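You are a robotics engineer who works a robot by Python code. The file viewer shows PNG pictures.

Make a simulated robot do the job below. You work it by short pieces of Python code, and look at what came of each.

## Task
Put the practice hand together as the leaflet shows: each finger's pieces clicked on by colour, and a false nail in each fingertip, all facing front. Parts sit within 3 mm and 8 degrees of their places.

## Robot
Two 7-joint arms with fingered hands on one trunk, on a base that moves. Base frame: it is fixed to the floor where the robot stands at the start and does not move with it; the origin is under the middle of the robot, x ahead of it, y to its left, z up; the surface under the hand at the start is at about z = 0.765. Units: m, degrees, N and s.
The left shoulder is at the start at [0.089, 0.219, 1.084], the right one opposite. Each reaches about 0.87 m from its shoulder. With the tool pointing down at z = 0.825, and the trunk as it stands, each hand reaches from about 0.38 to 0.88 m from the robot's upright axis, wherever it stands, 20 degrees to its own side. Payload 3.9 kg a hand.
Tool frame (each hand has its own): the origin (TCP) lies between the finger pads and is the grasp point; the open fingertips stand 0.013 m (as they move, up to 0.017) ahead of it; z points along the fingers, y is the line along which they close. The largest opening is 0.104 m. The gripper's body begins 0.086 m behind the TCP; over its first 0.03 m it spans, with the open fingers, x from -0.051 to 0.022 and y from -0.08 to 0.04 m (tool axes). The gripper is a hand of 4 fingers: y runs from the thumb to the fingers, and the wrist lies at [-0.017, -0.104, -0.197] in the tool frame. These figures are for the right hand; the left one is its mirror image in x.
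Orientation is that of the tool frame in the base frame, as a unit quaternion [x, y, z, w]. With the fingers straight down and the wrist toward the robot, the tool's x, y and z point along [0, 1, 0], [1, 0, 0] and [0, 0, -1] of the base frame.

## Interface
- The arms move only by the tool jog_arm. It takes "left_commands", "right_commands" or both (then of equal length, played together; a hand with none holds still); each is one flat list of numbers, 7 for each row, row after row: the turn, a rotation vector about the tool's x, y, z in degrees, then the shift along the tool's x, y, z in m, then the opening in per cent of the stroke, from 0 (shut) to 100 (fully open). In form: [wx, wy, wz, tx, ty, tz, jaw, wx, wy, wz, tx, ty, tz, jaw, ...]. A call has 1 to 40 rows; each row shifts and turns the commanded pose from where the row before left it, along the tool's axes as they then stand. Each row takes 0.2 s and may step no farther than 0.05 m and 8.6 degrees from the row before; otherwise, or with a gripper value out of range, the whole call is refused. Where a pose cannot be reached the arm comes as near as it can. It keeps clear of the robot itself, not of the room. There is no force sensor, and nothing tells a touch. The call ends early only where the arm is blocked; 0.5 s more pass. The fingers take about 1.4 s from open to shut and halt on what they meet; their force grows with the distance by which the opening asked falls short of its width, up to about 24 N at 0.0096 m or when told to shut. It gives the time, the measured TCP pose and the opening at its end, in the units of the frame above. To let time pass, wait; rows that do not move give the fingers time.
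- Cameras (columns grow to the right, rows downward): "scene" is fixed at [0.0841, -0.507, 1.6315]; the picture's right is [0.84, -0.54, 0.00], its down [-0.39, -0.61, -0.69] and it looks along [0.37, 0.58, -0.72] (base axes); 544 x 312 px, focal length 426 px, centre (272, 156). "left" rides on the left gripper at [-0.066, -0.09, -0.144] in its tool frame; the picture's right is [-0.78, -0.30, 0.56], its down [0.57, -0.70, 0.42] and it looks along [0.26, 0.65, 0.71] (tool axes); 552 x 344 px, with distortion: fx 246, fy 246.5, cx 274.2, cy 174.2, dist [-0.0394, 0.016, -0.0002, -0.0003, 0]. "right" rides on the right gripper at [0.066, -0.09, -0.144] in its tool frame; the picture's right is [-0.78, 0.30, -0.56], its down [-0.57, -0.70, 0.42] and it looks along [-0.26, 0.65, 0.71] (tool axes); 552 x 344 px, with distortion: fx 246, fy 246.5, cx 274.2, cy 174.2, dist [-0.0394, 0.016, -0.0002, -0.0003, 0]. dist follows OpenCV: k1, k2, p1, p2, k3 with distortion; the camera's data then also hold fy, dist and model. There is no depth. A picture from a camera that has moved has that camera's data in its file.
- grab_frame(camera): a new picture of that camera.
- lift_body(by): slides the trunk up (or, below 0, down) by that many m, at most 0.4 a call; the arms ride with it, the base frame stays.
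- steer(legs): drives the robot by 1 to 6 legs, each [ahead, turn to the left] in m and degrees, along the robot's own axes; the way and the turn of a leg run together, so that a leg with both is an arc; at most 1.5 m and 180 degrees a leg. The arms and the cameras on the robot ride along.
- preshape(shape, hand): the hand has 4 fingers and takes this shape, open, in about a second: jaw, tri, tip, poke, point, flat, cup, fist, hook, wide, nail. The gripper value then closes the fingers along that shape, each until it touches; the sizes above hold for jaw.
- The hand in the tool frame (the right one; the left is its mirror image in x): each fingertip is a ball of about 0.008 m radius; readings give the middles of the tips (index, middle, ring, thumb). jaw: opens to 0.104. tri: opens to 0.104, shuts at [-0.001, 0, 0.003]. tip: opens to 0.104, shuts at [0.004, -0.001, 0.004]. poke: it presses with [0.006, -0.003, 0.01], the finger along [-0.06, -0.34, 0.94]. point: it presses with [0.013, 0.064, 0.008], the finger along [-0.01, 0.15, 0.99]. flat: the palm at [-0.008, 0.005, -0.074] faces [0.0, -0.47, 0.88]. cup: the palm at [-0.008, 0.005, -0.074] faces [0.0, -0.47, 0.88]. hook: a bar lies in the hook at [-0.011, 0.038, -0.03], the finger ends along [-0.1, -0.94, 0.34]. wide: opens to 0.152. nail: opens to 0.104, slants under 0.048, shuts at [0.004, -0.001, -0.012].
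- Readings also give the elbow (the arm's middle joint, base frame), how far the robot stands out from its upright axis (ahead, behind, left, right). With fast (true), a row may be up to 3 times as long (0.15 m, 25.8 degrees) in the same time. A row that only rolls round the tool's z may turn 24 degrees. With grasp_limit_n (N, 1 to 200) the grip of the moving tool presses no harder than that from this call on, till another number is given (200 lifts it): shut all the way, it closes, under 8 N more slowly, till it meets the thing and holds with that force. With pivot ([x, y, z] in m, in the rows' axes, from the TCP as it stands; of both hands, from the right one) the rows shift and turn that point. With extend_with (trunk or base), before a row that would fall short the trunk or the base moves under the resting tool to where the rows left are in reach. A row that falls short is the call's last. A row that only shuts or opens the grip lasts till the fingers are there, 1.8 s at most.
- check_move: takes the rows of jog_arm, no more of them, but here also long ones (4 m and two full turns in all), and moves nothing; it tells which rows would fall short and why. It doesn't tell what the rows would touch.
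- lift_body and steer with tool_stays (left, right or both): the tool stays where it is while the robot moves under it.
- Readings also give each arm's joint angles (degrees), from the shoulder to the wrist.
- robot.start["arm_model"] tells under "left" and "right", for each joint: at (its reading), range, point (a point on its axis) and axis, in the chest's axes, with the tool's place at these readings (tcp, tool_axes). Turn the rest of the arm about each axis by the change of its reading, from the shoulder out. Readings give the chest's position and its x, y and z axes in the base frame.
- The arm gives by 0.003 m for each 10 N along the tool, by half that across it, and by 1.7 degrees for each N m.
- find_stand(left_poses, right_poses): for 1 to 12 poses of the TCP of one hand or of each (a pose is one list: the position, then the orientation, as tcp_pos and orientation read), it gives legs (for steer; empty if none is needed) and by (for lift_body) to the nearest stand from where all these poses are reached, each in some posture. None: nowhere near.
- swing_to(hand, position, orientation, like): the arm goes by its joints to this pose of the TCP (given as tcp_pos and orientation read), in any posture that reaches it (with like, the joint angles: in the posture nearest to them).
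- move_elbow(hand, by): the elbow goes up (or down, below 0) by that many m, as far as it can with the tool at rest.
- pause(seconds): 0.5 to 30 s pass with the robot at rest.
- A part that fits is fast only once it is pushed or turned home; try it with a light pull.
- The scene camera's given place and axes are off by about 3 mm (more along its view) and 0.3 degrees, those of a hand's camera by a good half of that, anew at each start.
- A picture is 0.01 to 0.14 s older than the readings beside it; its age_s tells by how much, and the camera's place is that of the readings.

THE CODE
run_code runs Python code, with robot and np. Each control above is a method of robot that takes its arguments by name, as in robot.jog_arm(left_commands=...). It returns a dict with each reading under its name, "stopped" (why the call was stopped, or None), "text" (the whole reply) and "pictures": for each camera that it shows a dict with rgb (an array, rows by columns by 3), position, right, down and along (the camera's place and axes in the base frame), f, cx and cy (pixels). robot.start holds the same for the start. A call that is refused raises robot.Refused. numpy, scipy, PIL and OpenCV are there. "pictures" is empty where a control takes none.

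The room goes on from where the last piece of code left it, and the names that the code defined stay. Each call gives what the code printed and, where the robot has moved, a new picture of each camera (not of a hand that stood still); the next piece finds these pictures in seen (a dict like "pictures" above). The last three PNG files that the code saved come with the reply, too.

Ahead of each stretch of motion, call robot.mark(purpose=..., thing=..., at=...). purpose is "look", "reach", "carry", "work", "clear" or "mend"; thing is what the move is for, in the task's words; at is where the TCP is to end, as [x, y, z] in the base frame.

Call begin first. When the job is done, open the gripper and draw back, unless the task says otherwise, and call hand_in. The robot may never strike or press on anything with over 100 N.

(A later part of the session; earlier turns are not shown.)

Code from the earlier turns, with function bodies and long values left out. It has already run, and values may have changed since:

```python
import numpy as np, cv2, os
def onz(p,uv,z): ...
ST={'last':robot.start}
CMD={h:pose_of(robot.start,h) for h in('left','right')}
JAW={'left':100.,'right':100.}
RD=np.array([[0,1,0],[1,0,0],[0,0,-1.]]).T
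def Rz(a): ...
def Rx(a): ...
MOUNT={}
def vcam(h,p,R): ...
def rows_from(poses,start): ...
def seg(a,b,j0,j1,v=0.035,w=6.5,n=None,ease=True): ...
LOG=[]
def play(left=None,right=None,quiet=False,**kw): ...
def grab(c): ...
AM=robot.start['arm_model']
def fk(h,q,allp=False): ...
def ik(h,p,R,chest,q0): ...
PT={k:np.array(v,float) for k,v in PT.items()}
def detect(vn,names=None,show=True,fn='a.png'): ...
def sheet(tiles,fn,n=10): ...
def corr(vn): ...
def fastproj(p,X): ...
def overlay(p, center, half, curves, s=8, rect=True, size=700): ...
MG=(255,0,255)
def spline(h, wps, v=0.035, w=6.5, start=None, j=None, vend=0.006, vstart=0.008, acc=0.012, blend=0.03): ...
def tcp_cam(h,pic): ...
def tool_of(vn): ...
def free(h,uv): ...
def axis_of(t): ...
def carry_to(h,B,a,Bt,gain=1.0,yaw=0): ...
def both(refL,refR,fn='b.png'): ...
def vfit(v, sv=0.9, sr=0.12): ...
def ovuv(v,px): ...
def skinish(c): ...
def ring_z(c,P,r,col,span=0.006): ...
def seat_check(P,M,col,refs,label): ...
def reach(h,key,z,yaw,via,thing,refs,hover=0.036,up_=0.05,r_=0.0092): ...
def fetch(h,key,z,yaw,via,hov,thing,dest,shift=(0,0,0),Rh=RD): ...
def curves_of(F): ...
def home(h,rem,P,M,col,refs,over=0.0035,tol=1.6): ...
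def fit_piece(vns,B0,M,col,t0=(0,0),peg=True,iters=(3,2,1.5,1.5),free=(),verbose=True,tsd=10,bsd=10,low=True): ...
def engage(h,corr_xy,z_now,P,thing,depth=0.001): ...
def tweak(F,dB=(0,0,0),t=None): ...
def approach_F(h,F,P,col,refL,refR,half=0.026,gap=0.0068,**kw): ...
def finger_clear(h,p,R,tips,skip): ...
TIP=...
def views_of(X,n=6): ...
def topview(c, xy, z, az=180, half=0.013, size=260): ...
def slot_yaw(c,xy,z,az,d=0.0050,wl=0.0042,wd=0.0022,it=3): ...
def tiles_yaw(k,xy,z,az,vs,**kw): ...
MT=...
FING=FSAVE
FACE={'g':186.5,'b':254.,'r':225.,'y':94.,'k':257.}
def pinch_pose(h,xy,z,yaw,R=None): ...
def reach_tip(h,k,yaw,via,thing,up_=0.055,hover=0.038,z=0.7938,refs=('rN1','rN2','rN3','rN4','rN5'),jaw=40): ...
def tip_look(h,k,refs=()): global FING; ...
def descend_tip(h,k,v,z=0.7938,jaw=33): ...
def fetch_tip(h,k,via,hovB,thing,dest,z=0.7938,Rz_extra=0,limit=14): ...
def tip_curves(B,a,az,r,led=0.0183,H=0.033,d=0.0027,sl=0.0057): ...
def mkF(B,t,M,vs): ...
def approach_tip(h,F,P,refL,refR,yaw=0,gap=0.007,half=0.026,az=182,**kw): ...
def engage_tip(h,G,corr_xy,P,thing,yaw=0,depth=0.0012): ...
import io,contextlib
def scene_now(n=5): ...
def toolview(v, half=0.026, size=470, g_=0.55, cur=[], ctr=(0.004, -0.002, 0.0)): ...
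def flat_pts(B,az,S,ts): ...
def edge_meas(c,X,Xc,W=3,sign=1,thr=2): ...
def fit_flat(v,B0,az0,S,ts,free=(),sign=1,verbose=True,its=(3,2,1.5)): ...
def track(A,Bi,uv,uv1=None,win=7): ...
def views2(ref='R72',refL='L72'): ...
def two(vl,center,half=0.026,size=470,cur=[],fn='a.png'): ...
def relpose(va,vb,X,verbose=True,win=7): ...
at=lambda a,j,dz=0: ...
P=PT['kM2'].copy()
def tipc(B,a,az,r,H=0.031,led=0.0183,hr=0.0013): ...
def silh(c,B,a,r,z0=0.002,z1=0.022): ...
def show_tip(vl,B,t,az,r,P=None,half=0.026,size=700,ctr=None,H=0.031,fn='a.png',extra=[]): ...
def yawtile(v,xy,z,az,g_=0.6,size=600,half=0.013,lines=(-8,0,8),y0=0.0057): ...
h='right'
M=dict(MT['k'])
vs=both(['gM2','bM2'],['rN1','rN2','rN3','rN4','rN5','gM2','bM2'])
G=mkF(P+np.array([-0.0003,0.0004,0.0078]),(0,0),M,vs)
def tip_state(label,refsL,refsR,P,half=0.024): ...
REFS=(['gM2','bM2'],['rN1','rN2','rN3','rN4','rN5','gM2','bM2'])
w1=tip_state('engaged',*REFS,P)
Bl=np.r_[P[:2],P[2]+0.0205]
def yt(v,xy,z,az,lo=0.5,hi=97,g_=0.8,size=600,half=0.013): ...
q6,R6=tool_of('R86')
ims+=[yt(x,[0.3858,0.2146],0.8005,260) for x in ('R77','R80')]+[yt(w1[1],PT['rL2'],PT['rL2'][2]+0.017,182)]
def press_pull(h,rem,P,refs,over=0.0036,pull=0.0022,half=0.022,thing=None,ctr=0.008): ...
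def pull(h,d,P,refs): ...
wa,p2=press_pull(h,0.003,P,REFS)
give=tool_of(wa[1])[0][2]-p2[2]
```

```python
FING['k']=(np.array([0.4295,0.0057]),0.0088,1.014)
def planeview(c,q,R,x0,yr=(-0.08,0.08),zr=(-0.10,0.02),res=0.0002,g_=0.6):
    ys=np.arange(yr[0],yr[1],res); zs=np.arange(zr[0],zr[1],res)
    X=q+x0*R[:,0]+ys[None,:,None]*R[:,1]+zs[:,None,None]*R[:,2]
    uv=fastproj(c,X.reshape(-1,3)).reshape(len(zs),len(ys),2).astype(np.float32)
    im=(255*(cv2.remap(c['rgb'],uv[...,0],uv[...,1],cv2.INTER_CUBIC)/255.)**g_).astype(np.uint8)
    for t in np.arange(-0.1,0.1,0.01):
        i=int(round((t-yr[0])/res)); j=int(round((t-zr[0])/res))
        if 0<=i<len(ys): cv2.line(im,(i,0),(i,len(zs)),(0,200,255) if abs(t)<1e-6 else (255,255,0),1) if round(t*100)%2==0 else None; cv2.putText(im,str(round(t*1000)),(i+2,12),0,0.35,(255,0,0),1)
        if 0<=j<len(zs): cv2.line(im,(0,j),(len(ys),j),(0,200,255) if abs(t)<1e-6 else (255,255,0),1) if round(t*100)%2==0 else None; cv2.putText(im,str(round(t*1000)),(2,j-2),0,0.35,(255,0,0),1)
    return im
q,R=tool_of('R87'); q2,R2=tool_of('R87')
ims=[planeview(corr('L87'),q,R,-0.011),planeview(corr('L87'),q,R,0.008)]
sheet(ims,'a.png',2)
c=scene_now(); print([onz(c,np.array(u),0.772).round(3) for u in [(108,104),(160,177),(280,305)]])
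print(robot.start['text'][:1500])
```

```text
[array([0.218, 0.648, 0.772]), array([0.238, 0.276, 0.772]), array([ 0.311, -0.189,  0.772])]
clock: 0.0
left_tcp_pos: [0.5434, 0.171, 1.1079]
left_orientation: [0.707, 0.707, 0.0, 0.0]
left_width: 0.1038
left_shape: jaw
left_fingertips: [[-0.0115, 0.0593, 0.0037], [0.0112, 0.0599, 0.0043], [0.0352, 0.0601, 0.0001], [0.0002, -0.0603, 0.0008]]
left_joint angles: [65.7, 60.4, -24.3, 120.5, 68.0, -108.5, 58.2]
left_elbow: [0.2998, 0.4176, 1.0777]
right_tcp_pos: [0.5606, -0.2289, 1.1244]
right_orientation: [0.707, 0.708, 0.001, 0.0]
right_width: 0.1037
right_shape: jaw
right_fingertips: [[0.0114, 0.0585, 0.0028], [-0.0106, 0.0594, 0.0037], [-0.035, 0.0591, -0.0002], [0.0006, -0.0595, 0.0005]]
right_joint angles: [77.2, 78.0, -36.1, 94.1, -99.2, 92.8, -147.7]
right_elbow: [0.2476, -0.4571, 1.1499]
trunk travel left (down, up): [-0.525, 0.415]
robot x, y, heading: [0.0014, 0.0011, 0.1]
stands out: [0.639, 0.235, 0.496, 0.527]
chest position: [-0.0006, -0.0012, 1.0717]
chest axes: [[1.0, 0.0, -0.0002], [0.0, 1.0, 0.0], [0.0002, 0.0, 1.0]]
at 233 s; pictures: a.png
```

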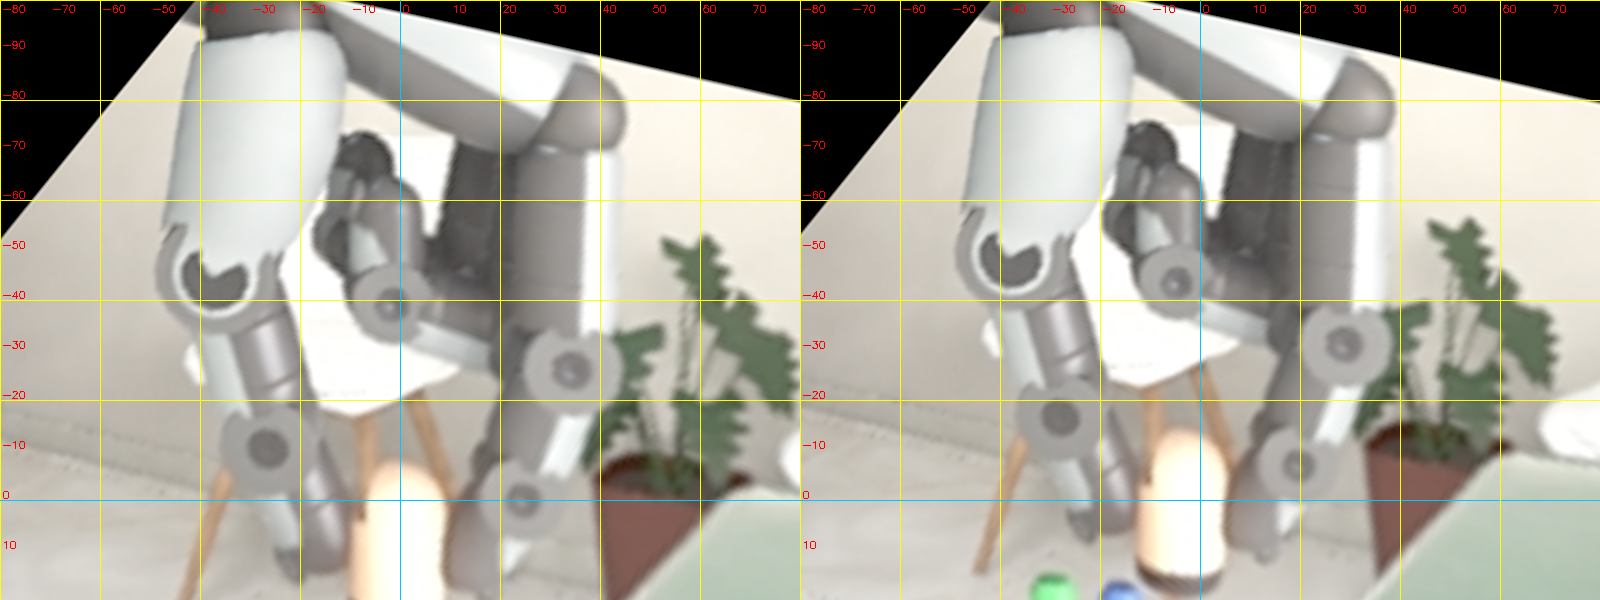

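```python
def segdist(a,b,X):
    d=b-a; t=np.clip((X-a)@d/(d@d),0,1); return np.linalg.norm(X-(a+t[:,None]*d),axis=1)
def hand_cloud(tops={'r':0.985,'y':1.045,'g':1.062,'b':1.052,'k':1.028}):
    return np.array([[*FING[k][0],z] for k in tops for z in np.arange(tops[k],0.80,-0.01)])
def arm_clear(h,q,chest,cloud):
    p,R,pts=fk(h,q,True); e=pts[3]+chest; w=pts[5]+chest; p=p+chest
    cam=p+R@MOUNT[h][0]
    return min(segdist(e,w,cloud).min()-0.05,segdist(w,p+R@[0,-0.03,-0.11],cloud).min()-0.05,np.linalg.norm(cloud-cam,axis=1).min()-0.035)-0.009,e
cloud=hand_cloud()
qR=np.array([66,33,-70,100,45,-75,60.]); qL=np.array([65.7,40,-50,100,50,-90,58.])
PO={'right':[('gpick',(0.660,0.0528,0.797),76),('gplace',(0.428,0.0536,1.058),72),('bpick',(0.6143,-0.0583,0.797),75),('bplace',(0.429,0.0294,1.047),3),('n3',(0.6336,0.049,0.815),-15),('n4',(0.6347,0.004,0.815),-15),('n5',(0.636,-0.04,0.815),-15),('ng',(0.424,0.0536,1.085),-15),('nk',(0.425,0.0057,1.035),-15)],
'left':[('twist',(0.426,0.1097,0.952),10),('ypick',(0.6405,0.2688,0.797),-68),('yplace',(0.427,0.0777,1.04),20),('n1',(0.63,0.139,0.815),18),('n2',(0.6316,0.094,0.815),18),('n3',(0.6336,0.049,0.815),18),('nr',(0.422,0.1097,0.99),18),('ny',(0.423,0.0777,1.07),18),('ng',(0.424,0.0536,1.085),18)]}
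for bx,cz in ((-0.02,1.19),(0.02,1.19),(0.05,1.19),(0.02,1.27),(0.05,1.27)):
    ch=np.array([bx,0,cz]); print('---',bx,cz)
    for h,q0 in (('right',qR),('left',qL)):
        out=[]
        for nm,p,yaw in PO[h]:
            q,e,m=ik(h,np.array(p),Rz(yaw)@RD,ch,q0); cl,el=arm_clear(h,q,ch,cloud); rg=np.array(AM[h]['range']); j=np.argmin(np.minimum(q-rg[:,0],rg[:,1]-q))+1
            out.append(f"{nm}:{'X%.0f'%e if e>1.5 else 'm%.0f/j%d'%(m,j)},c{cl*1000:.0f}")
        print(h,' '.join(out))
```

```text
--- -0.02 1.19
right gpick:m30/j2,c75 gplace:m17/j4,c51 bpick:m61/j2,c122 bplace:m9/j4,c44 n3:m39/j2,c-10 n4:m41/j6,c15 n5:m42/j6,c41 ng:m15/j4,c78 nk:m7/j4,c39
left twist:m0/j4,c-15 ypick:m50/j6,c205 yplace:m0/j4,c35 n1:m43/j6,c27 n2:m41/j6,c6 n3:m40/j6,c-9 nr:m0/j6,c9 ny:m0/j6,c64 ng:m1/j4,c78
--- 0.02 1.19
right gpick:m45/j2,c103 gplace:m9/j4,c51 bpick:m57/j4,c122 bplace:m2/j4,c44 n3:m36/j6,c2 n4:m36/j6,c23 n5:m38/j6,c45 ng:m9/j4,c78 nk:m1/j4,c39
left twist:m3/j4,c-15 ypick:m56/j6,c205 yplace:X23,c31 n1:m41/j6,c32 n2:m38/j6,c14 n3:m36/j6,c1 nr:X33,c-12 ny:X25,c63 ng:X14,c79
--- 0.05 1.19
right gpick:m50/j2,c103 gplace:m4/j4,c51 bpick:m49/j4,c122 bplace:X2,c43 n3:m32/j6,c10 n4:m33/j6,c27 n5:m35/j6,c47 ng:m6/j4,c78 nk:X6,c35
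left twist:m2/j4,c-15 ypick:m59/j4,c205 yplace:X40,c33 n1:m37/j4,c34 n2:m35/j6,c19 n3:m33/j6,c7 nr:X54,c-16 ny:X41,c66 ng:X29,c83
--- 0.02 1.27
right gpick:m31/j2,c93 gplace:m10/j4,c51 bpick:m59/j2,c122 bplace:m6/j4,c44 n3:m34/j2,c-10 n4:m40/j2,c14 n5:m45/j6,c41 ng:m9/j4,c78 nk:m4/j4,c39
left twist:m2/j4,c-15 ypick:m58/j6,c205 yplace:X10,c28 n1:m47/j6,c28 n2:m45/j6,c11 n3:m43/j6,c-10 nr:m3/j4,c9 ny:X22,c56 ng:X14,c76
--- 0.05 1.27
right gpick:m40/j2,c103 gplace:m5/j4,c51 bpick:m60/j4,c122 bplace:m2/j4,c44 n3:m37/j2,c-1 n4:m40/j6,c20 n5:m42/j6,c43 ng:m5/j4,c78 nk:m0/j4,c38
left twist:m3/j4,c-15 ypick:m63/j6,c205 yplace:X32,c21 n1:m45/j6,c31 n2:m42/j6,c14 n3:m40/j6,c-2 nr:m4/j4,c9 ny:X41,c56 ng:X32,c77
at 233 s; pictures: none, as the robot has not moved
```

```python
for bx,cz in ((-0.08,1.08),(-0.08,1.19),(-0.06,1.12),(-0.05,1.19),(-0.08,1.27),(-0.11,1.19)):
    ch=np.array([bx,0,cz]); print('---',bx,cz)
    for h,q0 in (('right',qR),('left',qL)):
        out=[]
        for nm,p,yaw in PO[h]:
            q,e,m=ik(h,np.array(p),Rz(yaw)@RD,ch,q0); cl,el=arm_clear(h,q,ch,cloud); rg=np.array(AM[h]['range']); j=np.argmin(np.minimum(q-rg[:,0],rg[:,1]-q))+1
            out.append(f"{nm}:{'X%.0f'%e if e>1.5 else 'm%.0f/j%d'%(m,j)},c{cl*1000:.0f}")
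        print(h,' '.join(out))
```

```text
--- -0.08 1.08
right gpick:X17,c51 gplace:m35/j4,c51 bpick:m50/j6,c122 bplace:m14/j6,c44 n3:m40/j2,c-21 n4:m43/j6,c9 n5:m43/j6,c38 ng:m27/j6,c78 nk:m17/j6,c39
left twist:m6/j4,c-15 ypick:m38/j4,c182 yplace:m14/j4,c35 n1:m39/j6,c18 n2:m38/j6,c-7 n3:m38/j6,c-24 nr:m7/j4,c9 ny:m15/j4,c65 ng:m14/j6,c78
--- -0.08 1.19
right gpick:X34,c49 gplace:m29/j4,c51 bpick:m40/j4,c122 bplace:m19/j4,c44 n3:m29/j2,c-33 n4:m37/j2,c0 n5:m44/j2,c33 ng:m15/j6,c78 nk:m18/j4,c39
left twist:m9/j4,c-15 ypick:X11,c165 yplace:m10/j4,c35 n1:m49/j6,c18 n2:m48/j6,c-5 n3:m44/j2,c-28 nr:m7/j4,c9 ny:m9/j4,c65 ng:m12/j4,c78
--- -0.06 1.12
right gpick:X10,c53 gplace:m27/j4,c51 bpick:m54/j6,c122 bplace:m15/j6,c44 n3:m40/j2,c-16 n4:m42/j6,c12 n5:m42/j6,c40 ng:m16/j6,c78 nk:m15/j4,c39
left twist:m3/j4,c-15 ypick:m43/j6,c196 yplace:m8/j4,c35 n1:m39/j6,c20 n2:m39/j6,c-2 n3:m38/j6,c-18 nr:m2/j4,c9 ny:m8/j4,c65 ng:m12/j4,c78
--- -0.05 1.19
right gpick:X16,c56 gplace:m23/j4,c51 bpick:m54/j2,c122 bplace:m14/j4,c44 n3:m35/j2,c-19 n4:m42/j2,c9 n5:m46/j6,c38 ng:m14/j6,c78 nk:m12/j4,c39
left twist:m4/j4,c-15 ypick:m39/j4,c186 yplace:m4/j4,c35 n1:m45/j6,c21 n2:m44/j6,c0 n3:m43/j6,c-18 nr:m1/j4,c9 ny:m3/j4,c65 ng:m7/j4,c78
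--- -0.08 1.27
right gpick:X56,c36 gplace:m29/j4,c51 bpick:X13,c110 bplace:m21/j4,c44 n3:X4,c-37 n4:m27/j2,c-10 n5:m35/j2,c26 ng:m16/j6,c78 nk:m20/j4,c39
left twist:m17/j4,c-15 ypick:X30,c170 yplace:m12/j4,c35 n1:m47/j2,c16 n2:m42/j2,c-6 n3:m35/j2,c-41 nr:m13/j4,c9 ny:m10/j4,c65 ng:m12/j4,c78
--- -0.11 1.19
right gpick:X53,c37 gplace:m36/j4,c51 bpick:X11,c112 bplace:m25/j4,c44 n3:m16/j2,c-41 n4:m31/j2,c-11 n5:m38/j2,c26 ng:m11/j6,c78 nk:m23/j4,c39
left twist:m15/j4,c-15 ypick:X28,c163 yplace:m16/j4,c35 n1:m51/j2,c12 n2:m45/j2,c-9 n3:m39/j2,c-40 nr:m13/j4,c9 ny:m15/j4,c65 ng:m18/j6,c78
at 233 s; pictures: none, as the robot has not moved
```

```python
ims=[]
for k in ('g','b'):
    B=np.r_[TIP[k],0.7812]
    for v in ('R87','R91'):
        c=dict(corr(v)); c['rgb']=(255*np.clip(c['rgb']/230.,0,1)**0.9).astype(np.uint8)
        ims.append(overlay(c,B+[0,0,0.014],0.03,[],size=400)); ims.append(overlay(c,B+[0,0,0.014],0.03,tipc(B,np.array([0,0,1.]),FACE[k],MT[k]['r'],0.032),size=400))
sheet(ims,'a.png',4)
WLp2=np.array([0.602,0.207,0.977]); c=vcam('left',WLp2,CMD['left'][1]); print(c['position'])
for X in (PT['gM2'],PT['gM2']+[0,0,0.05],PT['bM2'],PT['rL2']):
    uv=fastproj(c,X[None])[0]; print(uv.round(),free('left',uv))
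```

```text
[0.6048 0.3125 1.1255]
[476. 126.] True
[516.  79.] True
[461. 122.] True
[445. 214.] True
at 233 s; pictures: a.png
```

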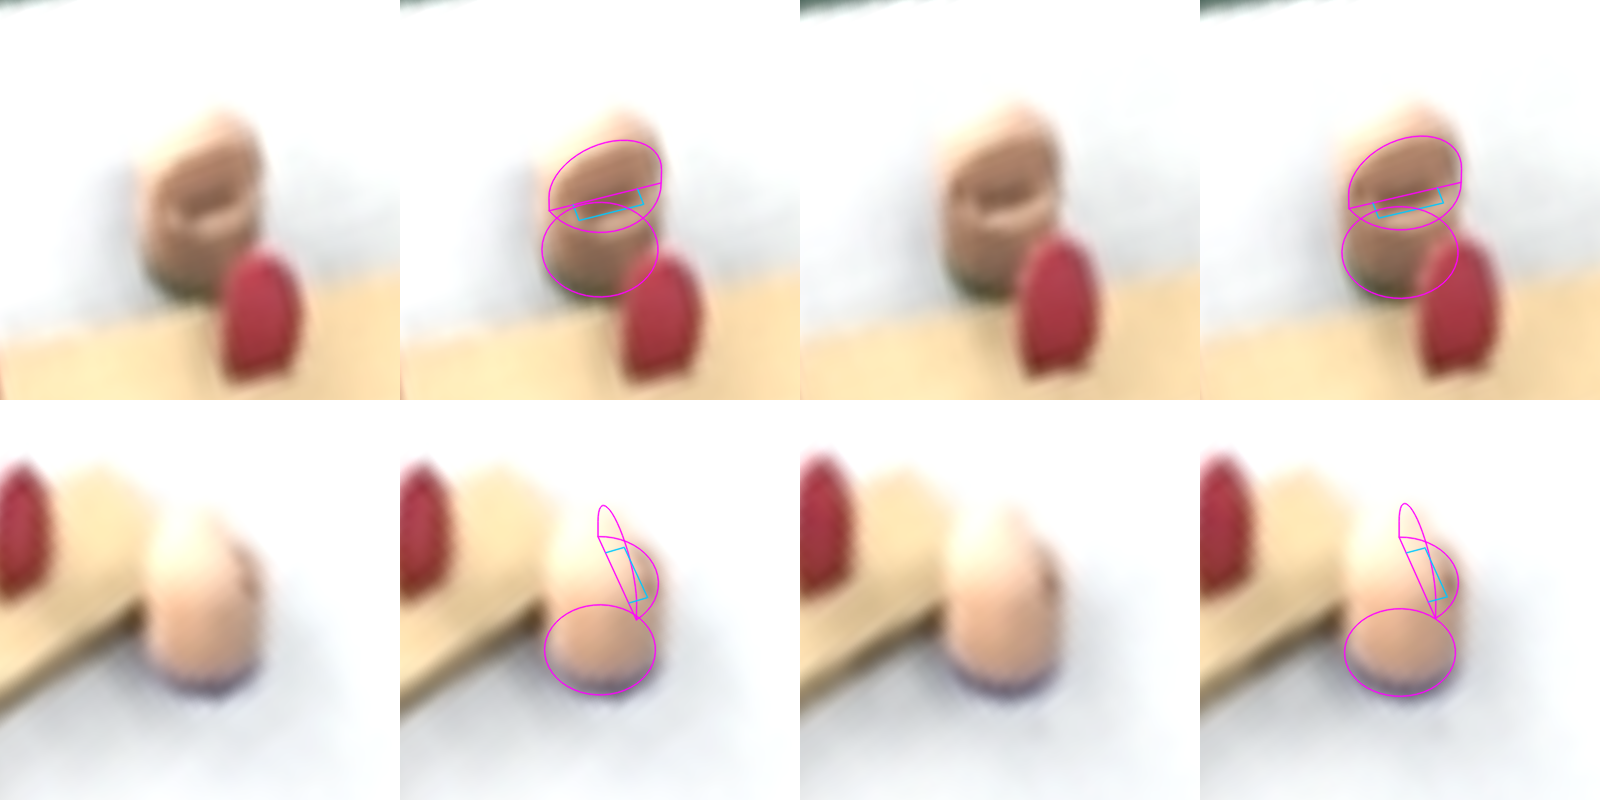

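```python
h='right'; p,R=CMD[h]
g,Rg=pinch_pose(h,TIP['g'],0.7945,76)
robot.mark(purpose='reach',thing='green fingertip',at=g.tolist())
pe=g+[-0.06,0,0.055]
pathR=[(p,R,20)]+spline(h,[(p+[0,0,0.05],R,28),(np.array([0.50,0.005,1.065]),Rz(10)@RD,32),(np.array([0.59,0.04,0.98]),Rz(60)@RD,32),(pe,Rg,32)],start=(p,R),j=20,vstart=0.004,acc=0.008)
WL_R2=Rz(-68)@Rx(-45)@RD
pathL=[(CMD['left'][0],CMD['left'][1],42)]+spline('left',[(np.array([0.535,0.212,0.977]),WL_R2,42)],v=0.015)
print(robot.check_move(right_commands=rows_from(pathR,CMD[h]))['text'][:200]); print(robot.check_move(left_commands=rows_from(pathL,CMD['left']))['text'][:200]); print(len(pathR),len(pathL))
```

```text
every row is in reach
right fingertips at the last pose, as now bent (base frame): [[0.6, 0.063, 0.848], [0.616, 0.047, 0.91], [0.633, 0.041, 0.917], [0.601, 0.035, 0.85]]
left hand would fall short: row 6 (row 6: the arm is stretched; short by 0.006 m and 1.0 degrees; the last pose is in reach with the trunk moved by -0.05 m; with extend_with the robot looks for a plac
27 8
at 233 s; pictures: scene
```

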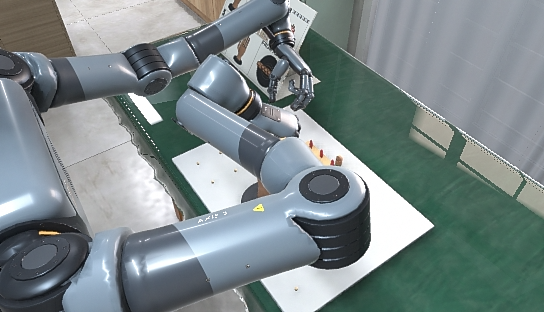

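```python
WL_R2=Rz(-64)@Rx(-45)@RD
pathL=[(CMD['left'][0],CMD['left'][1],42)]+spline('left',[(np.array([0.515,0.21,0.985]),WL_R2,42)],v=0.015)
t=robot.check_move(left_commands=rows_from(pathL,CMD['left']))['text']; print(t[:200])
if 'every row' in t:
    r=play(right=pathR,left=pathL)
    def drive(d,**kw):
        r=robot.steer(legs=[[d,0]],**kw); ST['last']=r; LOG.append(r); print(r['stopped'],r['robot x, y, heading'],r['chest position'],r['left_tcp_pos'],r['right_tcp_pos']); return r
    b0=np.array(r['robot x, y, heading']); r=drive(0.06); b1=np.array(r['robot x, y, heading']); print(b1-b0)
```

```text
every row is in reach
left fingertips at the last pose, as now bent (base frame): [[0.52, 0.18, 0.989], [0.532, 0.186, 0.975], [0.566, 0.242, 1.003], [0.5, 0.236, 0.984]]
left pos [0.5159 0.2091 0.9852] err mm [ 0.9 -0.9  0.2] rot err [-0.  -0.2  0.1] w 0.0436 q [55.5, 34.4, -11.4, 51.5, 96.3, -110.4, -26.0]
right pos [0.6058 0.052  0.8542] err mm [ 1.2 -1.7  1.7] rot err [-0.1  0.   0.1] w 0.0325 q [74.9, 17.1, -70.2, 45.8, 103.3, -52.4, -44.5]
stopped: None clock 240.0
None [-0.0231, 0.0004, -0.0] [-0.0173, 0.0001, 1.1883] [0.5762, 0.2093, 0.9825] [0.6668, 0.0512, 0.8505]
[ 0.0555  0.0031 -0.1   ]
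at 242 s; pictures: scene, right, left
```

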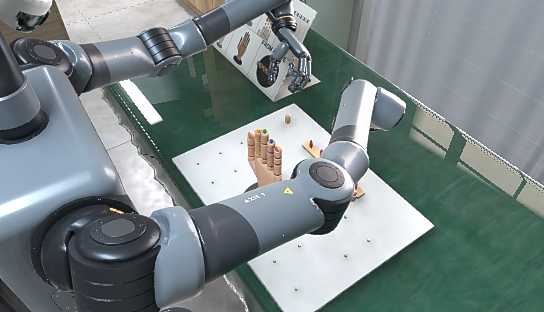

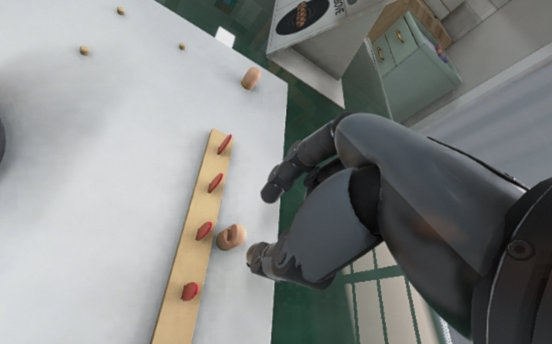

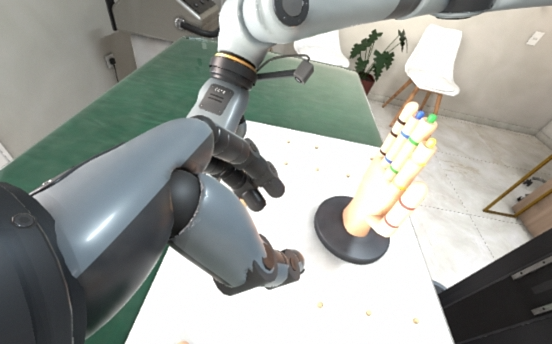

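```python
r=ST['last']; print(r['right_orientation'],r['left_orientation'],r['chest axes'])
qR_=0.5*(np.array(r['right_tcp_pos'])+tcp_cam('right',grab('right'))[0]); qL_=0.5*(np.array(r['left_tcp_pos'])+tcp_cam('left',grab('left'))[0])
print(qR_-CMD['right'][0],qL_-CMD['left'][0])
d=np.array([0.0608,0.0,-0.0025])
CMD['right']=(CMD['right'][0]+d,CMD['right'][1]); CMD['left']=(CMD['left'][0]+d,CMD['left'][1])
v,Fx=tip_look('right','g',refs=('rN1','rN2','rN3','rN4'))
print(tool_of(v)[0]-CMD['right'][0])
sheet([yt(v,Fx['B'],0.8005,186),yt(v,TIP['y'],0.8005,94)],'b.png',2)
```

```text
[0.121, 0.993, -0.002, -0.002] [0.899, 0.207, -0.375, 0.086] [[1.0, -0.0003, -0.0041], [0.0003, 1.0, -0.0004], [0.0041, 0.0004, 1.0]]
[ 0.0624 -0.0022 -0.0018] [ 0.0609 -0.0009 -0.0024]
right tcp by camera [0.6672 0.052  0.8509] err mm [ 1.8 -1.8  0.9] rot [-0.07  0.19  0.06]
R92 [-0.89 -0.26  0.03  0.01 -0.04  0.02] {'rN1': 0.1, 'rN2': 0.4, 'rN3': 0.2, 'rN4': 0.8}
bottom [0.66   0.0535 0.7812] tilt [-0.  0.] {} n 32 pegs 0 med 0.27
known [0.66   0.0528] in tool [0.0061 0.     0.0693]
[ 0.0008 -0.0016  0.0005]
at 242 s; pictures: a.png, b.png
```

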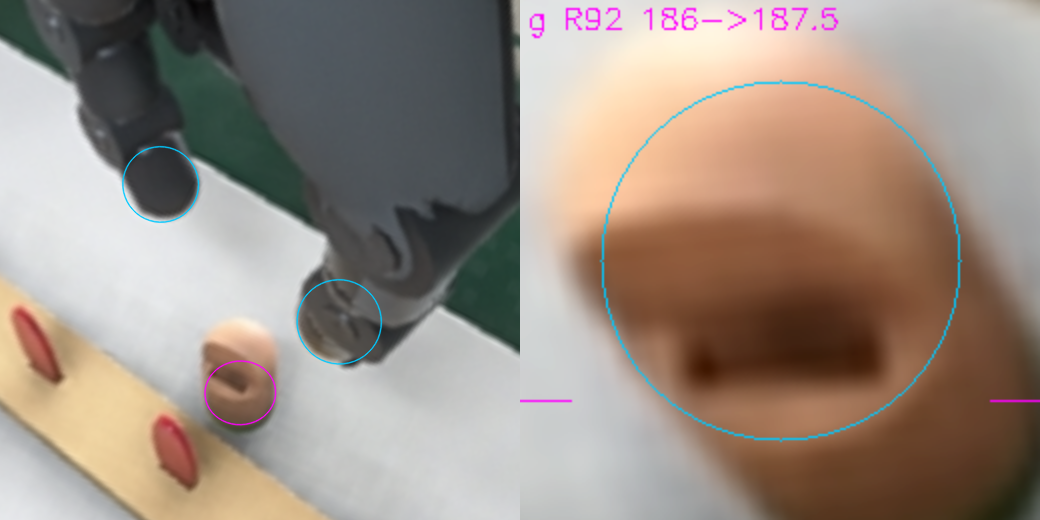

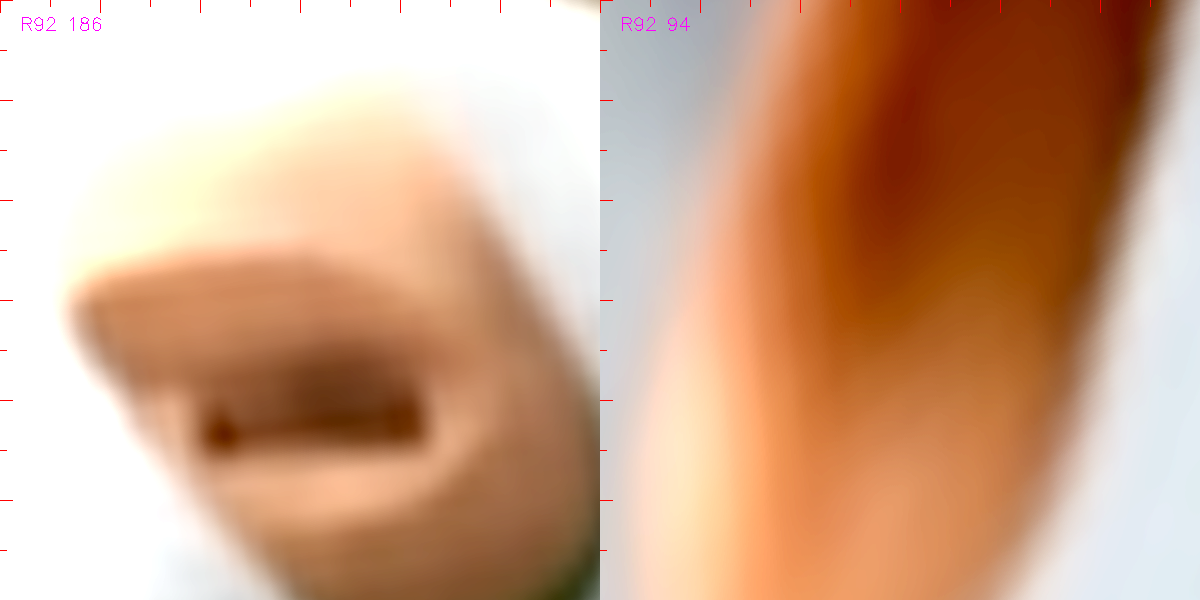

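```python
TIP['g']=np.array([0.6602,0.0535]); FACE['g']=187.5
v=descend_tip('right','g',v,z=0.7942,jaw=28); vg=v
```

```text
right pos [0.6616 0.0538 0.8013] err mm [-2.5 -1.9  4.1] rot err [-0.1  0.  -0. ] w 0.0283 q [73.2, 5.5, -65.2, 25.9, 103.3, -52.7, -57.1]
stopped: None clock 243.6
[[0.0087, 0.0223, 0.0045], [-0.0111, -0.0034, -0.045], [-0.0303, -0.0057, -0.0537], [0.0, -0.0238, 0.0033]]
right tcp by camera [0.6638 0.0544 0.8004] err mm [-0.3 -1.3  3.2] rot [ 0.04 -0.11  0.09]
in tool [ 0.0033 -0.0018  0.0154]
at 244 s; pictures: scene, right, left, a.png
```

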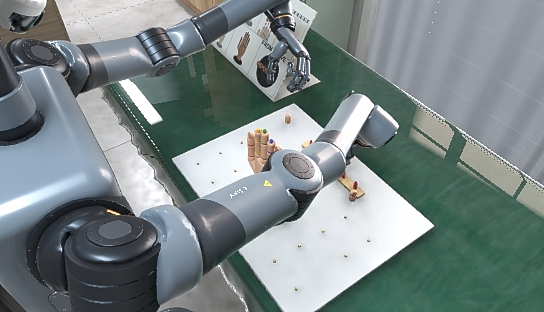

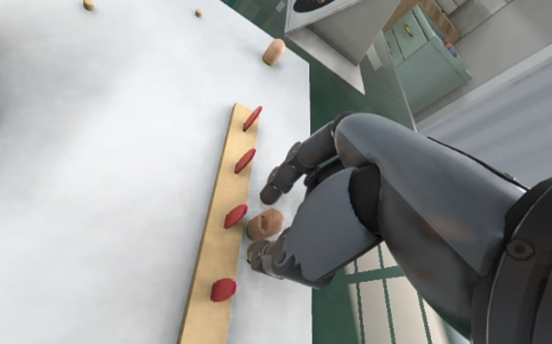

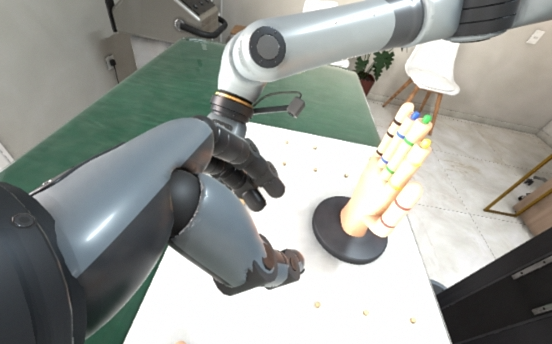

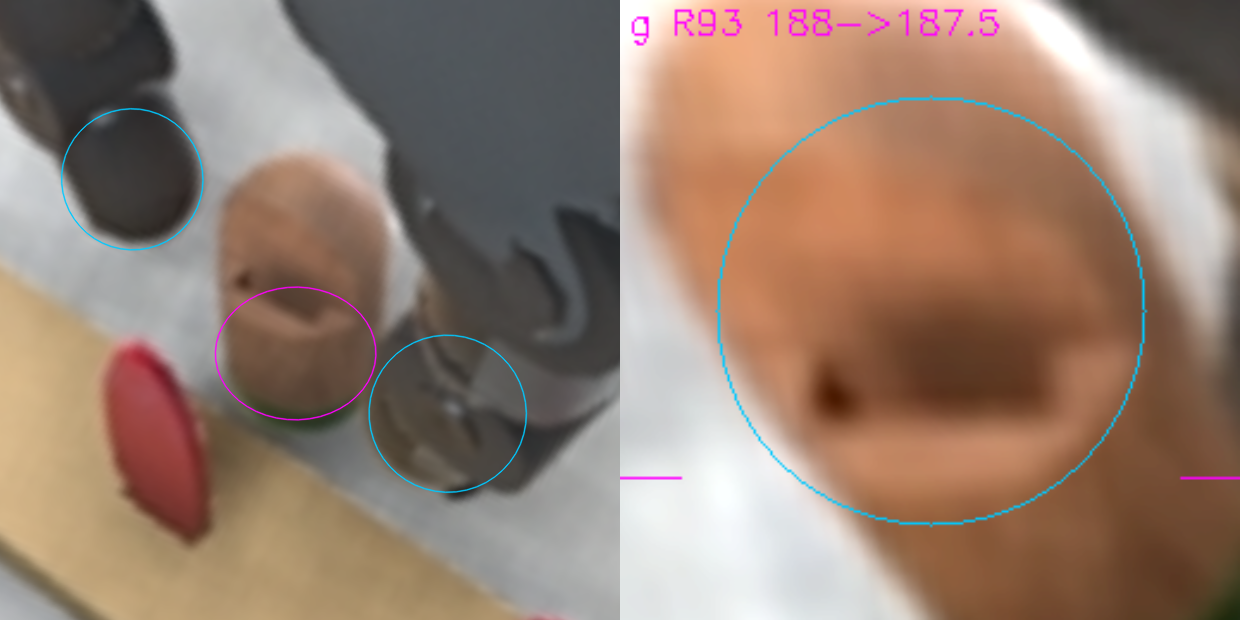

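```python
print(ST['last']['text'])
T=detect(v,['rN1','rN2','rN3','rN4']); vfit(v); q,R=tool_of(v); print(q, R.T@(np.r_[TIP['g'],0.7812]-q))
B=np.r_[TIP['g'],0.7812]; show_tip([v,'R92'],B,(0,0),187.5,0.0091,H=0.032,half=0.03)
```

```text
clock: 243.6
left_tcp_pos: [0.5733, 0.2104, 0.985]
left_orientation: [0.9, 0.206, -0.373, 0.087]
left_width: 0.0436
left_shape: tri
left_fingertips: [[-0.0087, 0.0295, 0.0046], [0.011, 0.0296, 0.0039], [0.0294, -0.0067, -0.0541], [0.0001, -0.03, 0.0032]]
left_joint angles: [55.9, 34.3, -11.5, 50.9, 96.2, -110.6, -26.1]
left_elbow: [0.3126, 0.3324, 1.095]
right_tcp_pos: [0.6616, 0.0538, 0.8013]
right_orientation: [0.122, 0.993, -0.001, 0.0]
right_width: 0.0283
right_shape: tip
right_fingertips: [[0.0087, 0.0223, 0.0045], [-0.0111, -0.0034, -0.045], [-0.0303, -0.0057, -0.0537], [0.0, -0.0238, 0.0033]]
right_joint angles: [73.2, 5.5, -65.2, 25.9, 103.3, -52.7, -57.1]
right_elbow: [0.3377, -0.1555, 1.1116]
right joints allow a turn about the tool's z of: [0.0, 0.0]
trunk travel left (down, up): [-0.642, 0.298]
robot x, y, heading: [-0.0234, 0.0004, -0.0]
stands out: [0.738, 0.235, 0.426, 0.292]
chest position: [-0.0215, -0.0004, 1.1895]
chest axes: [[1.0, -0.0002, -0.0002], [0.0002, 1.0, -0.0004], [0.0002, 0.0004, 1.0]]
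R93 [-1.41 -0.4  -0.2   0.02 -0.04  0.02] {'rN1': 0.5, 'rN2': 0.2, 'rN3': 0.4, 'rN4': 0.6}
[0.6623 0.0545 0.7999] [ 0.0018 -0.0015  0.0187]
at 244 s; pictures: a.png
```

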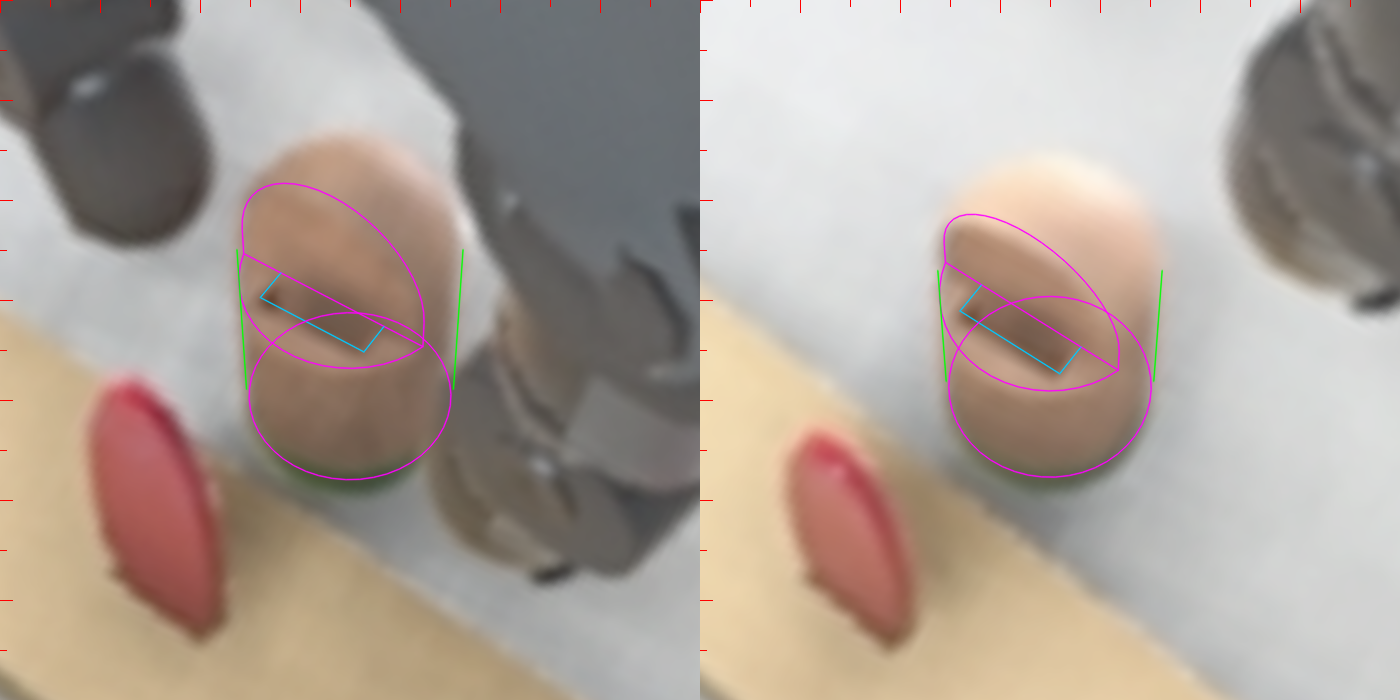

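```python
for hh in ('left','right'): CMD[hh]=(CMD[hh][0]-[0.0033,0,-0.0025],CMD[hh][1])
h='right'; p,R=CMD[h]; p1=p+[0.0015,0.0,-0.0025]
t=robot.check_move(right_commands=rows_from([(p1,R,28)],CMD[h]))['text']; print(t[:300])
if 'every row' in t:
    r=play(right=[(p1,R,26),(p1,R,24)])
    P=PT['gM2'].copy(); TIP['g']=(CMD[h][0]+CMD[h][1]@np.array([0.004,-0.002,0]))[:2]; FACE['g']=187.5+3
    r=fetch_tip(h,'g',[((0.60,0.055,0.98),0.3),((0.50,0.055,1.07),0.8)],P+[0.0,0.001,0.021],'green fingertip',P-[0,0,0.003],limit=12)
    vs=both(['bM2','gM2'],['bM2','yM2','gM2']); print(tool_of(vs[1])[0])
    q,R=tool_of(vs[1]); B=q+R@np.array([0.004,-0.002,0.0162]); print(B-P)
    show_tip(vs,B,(0,0),182,0.0091,P,H=0.032,ctr=B+[0,0,0.002],half=0.032)
```

```text
every row is in reach
right fingertips at the last pose, as now bent (base frame): [[0.66, 0.077, 0.793], [0.674, 0.048, 0.843], [0.691, 0.04, 0.852], [0.658, 0.032, 0.795]]
right pos [0.6619 0.053  0.7976] err mm [-0.4 -2.7  0.4] rot err [-0.1  0.   0.1] w 0.0242 q [71.6, 2.4, -53.4, 22.2, 91.9, -55.3, -58.8]
stopped: None clock 244.6
right pos [0.662  0.0528 0.7975] err mm [-0.3 -2.9  0.3] rot err [-0.1  0.   0.1] w 0.0122 q [71.6, 2.4, -53.4, 22.2, 91.9, -55.2, -58.9]
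stopped: None clock 246.0
[[0.0077, 0.0107, 0.0043], [-0.0114, -0.0024, -0.0524], [-0.0293, -0.0066, -0.0605], [-0.0017, -0.0153, 0.0016]]
hand yaw 67.6 [0.4321 0.0551 1.0566]
right pos [0.4322 0.055  1.0578] err mm [ 0.1 -0.1  1.2] rot err [0.  0.2 0.1] w 0.0122 q [65.6, 48.7, -51.3, 127.5, 75.3, -70.3, 21.3]
stopped: None clock 250.1
[[0.0077, 0.0107, 0.0043], [-0.0106, -0.002, -0.0574], [-0.0307, -0.0039, -0.0636], [0.0009, -0.0151, 0.0015]]
left tcp by camera [0.5718 0.2092 0.9872] err mm [-0.7 -0.8  2.2] rot [-0.17 -0.06 -0.17]
right tcp by camera [0.4321 0.0552 1.0569] err mm [-0.   0.1  0.3] rot [-0.    0.14  0.18]
L94 [-0.13  0.85  0.19 -0.08 -0.03  0.03] {'bM2': 0.3, 'gM2': 0.2}
R94 [ 0.56  0.16 -0.24 -0.01  0.04 -0.  ] {'bM2': 0.2, 'yM2': 0.2, 'gM2': 0.1}
[0.4326 0.0549 1.0573]
[0.0004 0.0008 0.0216]
at 250 s; pictures: scene, right, b.png, a.png
```

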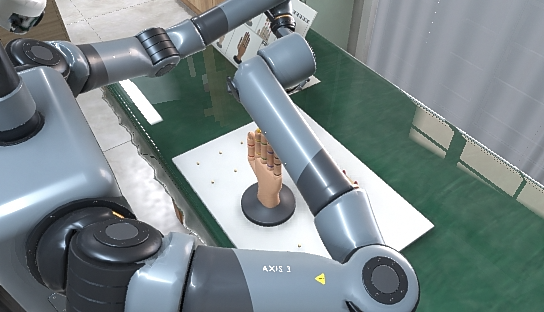

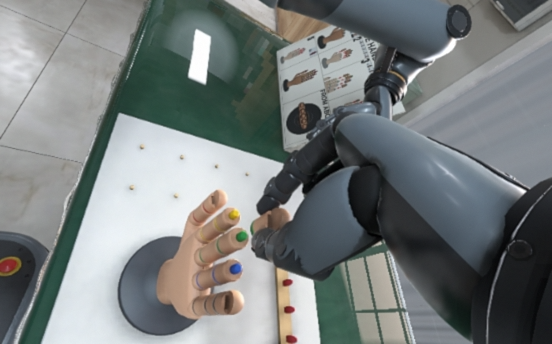

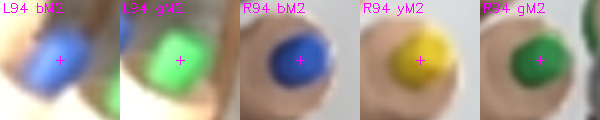

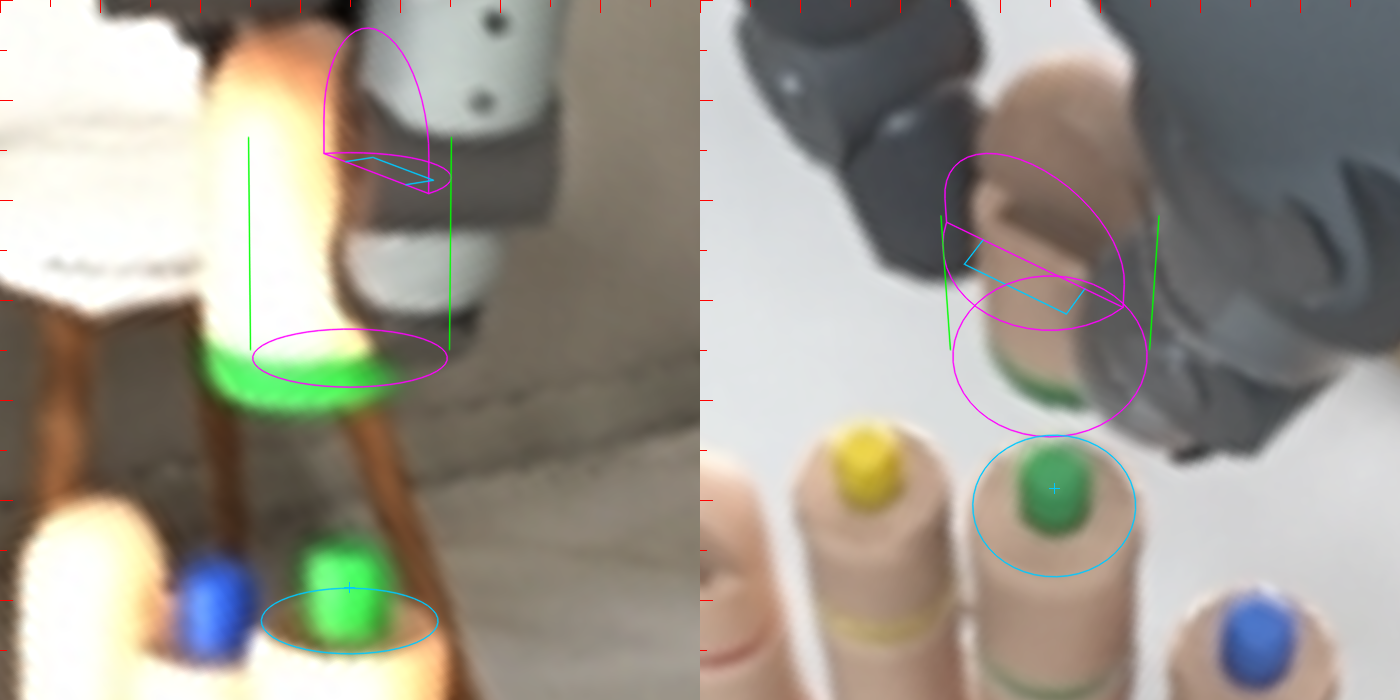

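```python
Bg=P+np.array([0.0054,0.0004,0.0222])
show_tip(vs,Bg,(0.5,0),180,0.0091,P,H=0.032,ctr=Bg+[0,0,0.006],half=0.026)
sheet([yt(vs[1],Bg,Bg[2]+0.0185,182),yt(vs[1],PT['kM2'],PT['kM2'][2]+0.0175,182),yt(vs[1],PT['rL2'],PT['rL2'][2]+0.017,182)],'b.png',3)
```

```text
at 250 s; pictures: a.png, b.png
```

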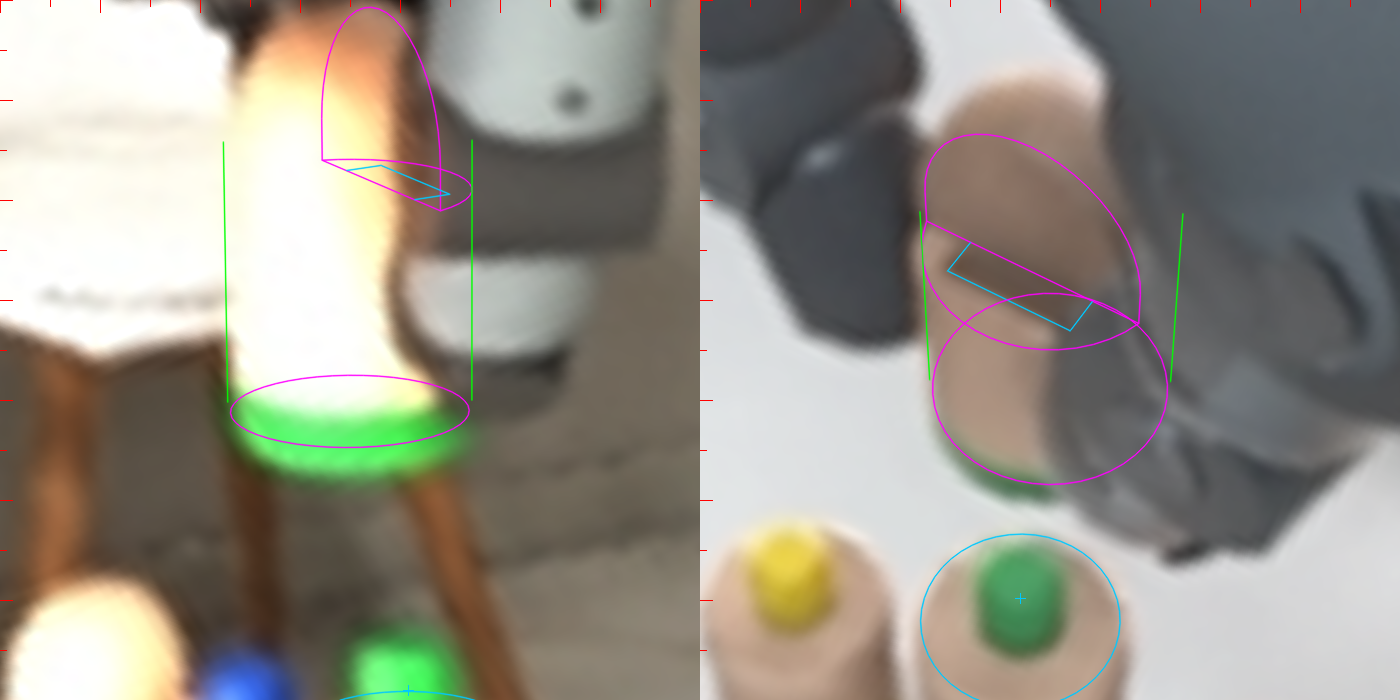

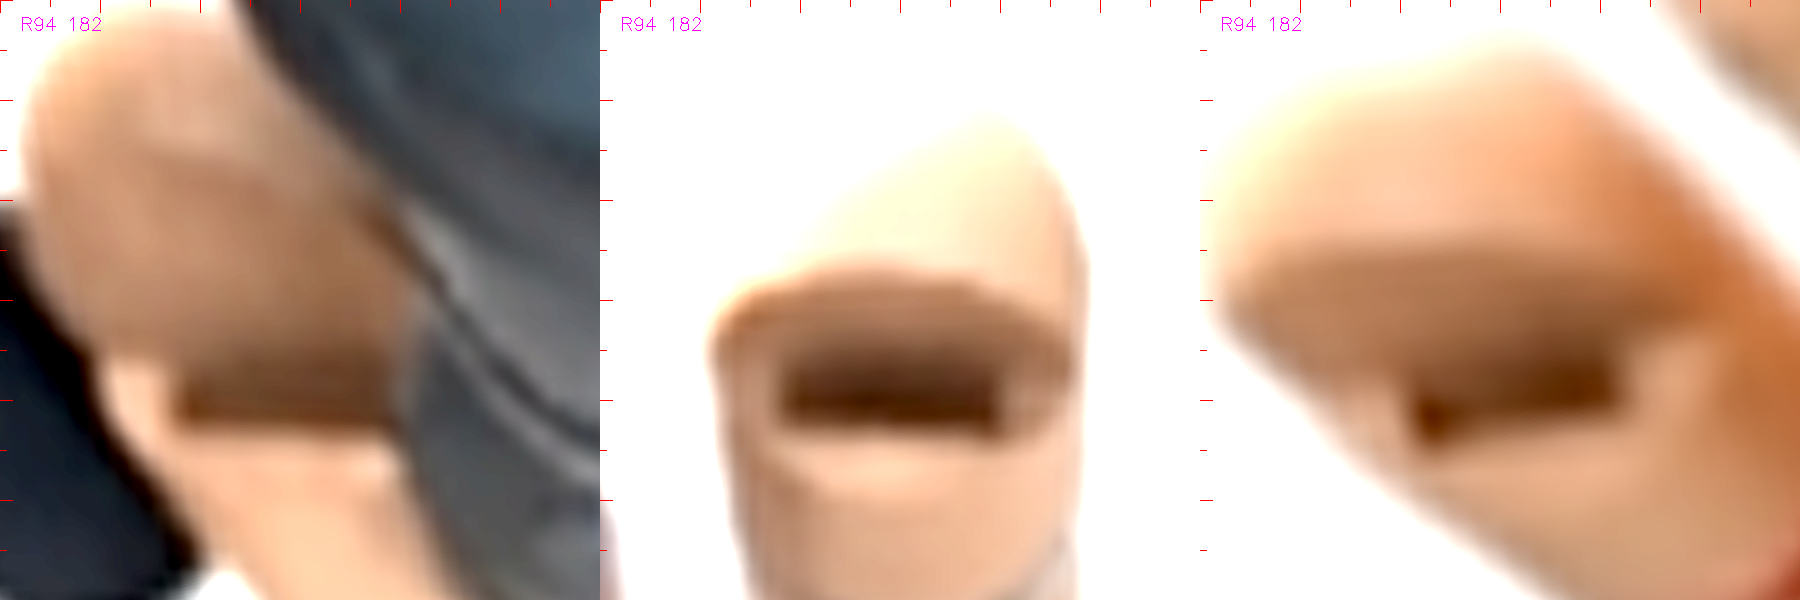

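```python
h='right'; M=dict(MT['g']); Bg=P+np.array([0.0054,0.0004,0.0214])
p,R=carry_to(h,Bg,axis_of(np.array([0.3,0.])),P+[0,0,0.0075],yaw=1.8); mid=p.copy(); mid[2]=CMD[h][0][2]-0.006
robot.mark(purpose='carry',thing='green fingertip',at=(p-[0,0,0.010]).tolist())
r=play(right=spline(h,[(mid,R,0),(p,R,0)],v=0.02,vend=0.004,acc=0.006,blend=0.006)); print(r['right_fingertips'])
REFS=(['bM2'],['bM2','yM2']); v0=vs; vs=both(*REFS)
q,R=tool_of(vs[1]); q0,R0=tool_of(v0[1]); B=q+R@(R0.T@(Bg-q0)); print(q,B-P)
print(finger_clear(h,q-[0,0,0.0105],R,r['right_fingertips'],'g'))
show_tip(vs,B,(0,0),182,0.0091,P,H=0.032,ctr=P+[0,0,0.012],half=0.024)
```

```text
right pos [0.4282 0.054  1.0439] err mm [ 1.6 -0.7  1.2] rot err [-0.2  0.3 -0. ] w 0.0104 q [64.0, 49.0, -52.3, 128.4, 74.3, -69.2, 19.6]
stopped: None clock 251.4
[[0.0077, 0.0107, 0.0043], [-0.0106, -0.002, -0.0574], [-0.0307, -0.0039, -0.0636], [0.0001, -0.015, 0.0031]]
left tcp by camera [0.5719 0.2092 0.9871] err mm [-0.6 -0.8  2.1] rot [-0.17 -0.06 -0.17]
right tcp by camera [0.4271 0.0536 1.0443] err mm [ 0.5 -1.1  1.6] rot [-0.12  0.3  -0.02]
L95 [-0.17  0.72  0.25 -0.07 -0.03  0.03] {'bM2': 0.1}
R95 [ 0.51  0.45 -0.07 -0.03  0.03 -0.02] {'bM2': 0.1, 'yM2': 0.0}
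[0.4277 0.0531 1.0445] [ 0.0006 -0.0014  0.0085]
{}
at 251 s; pictures: scene, right, b.png, a.png
```

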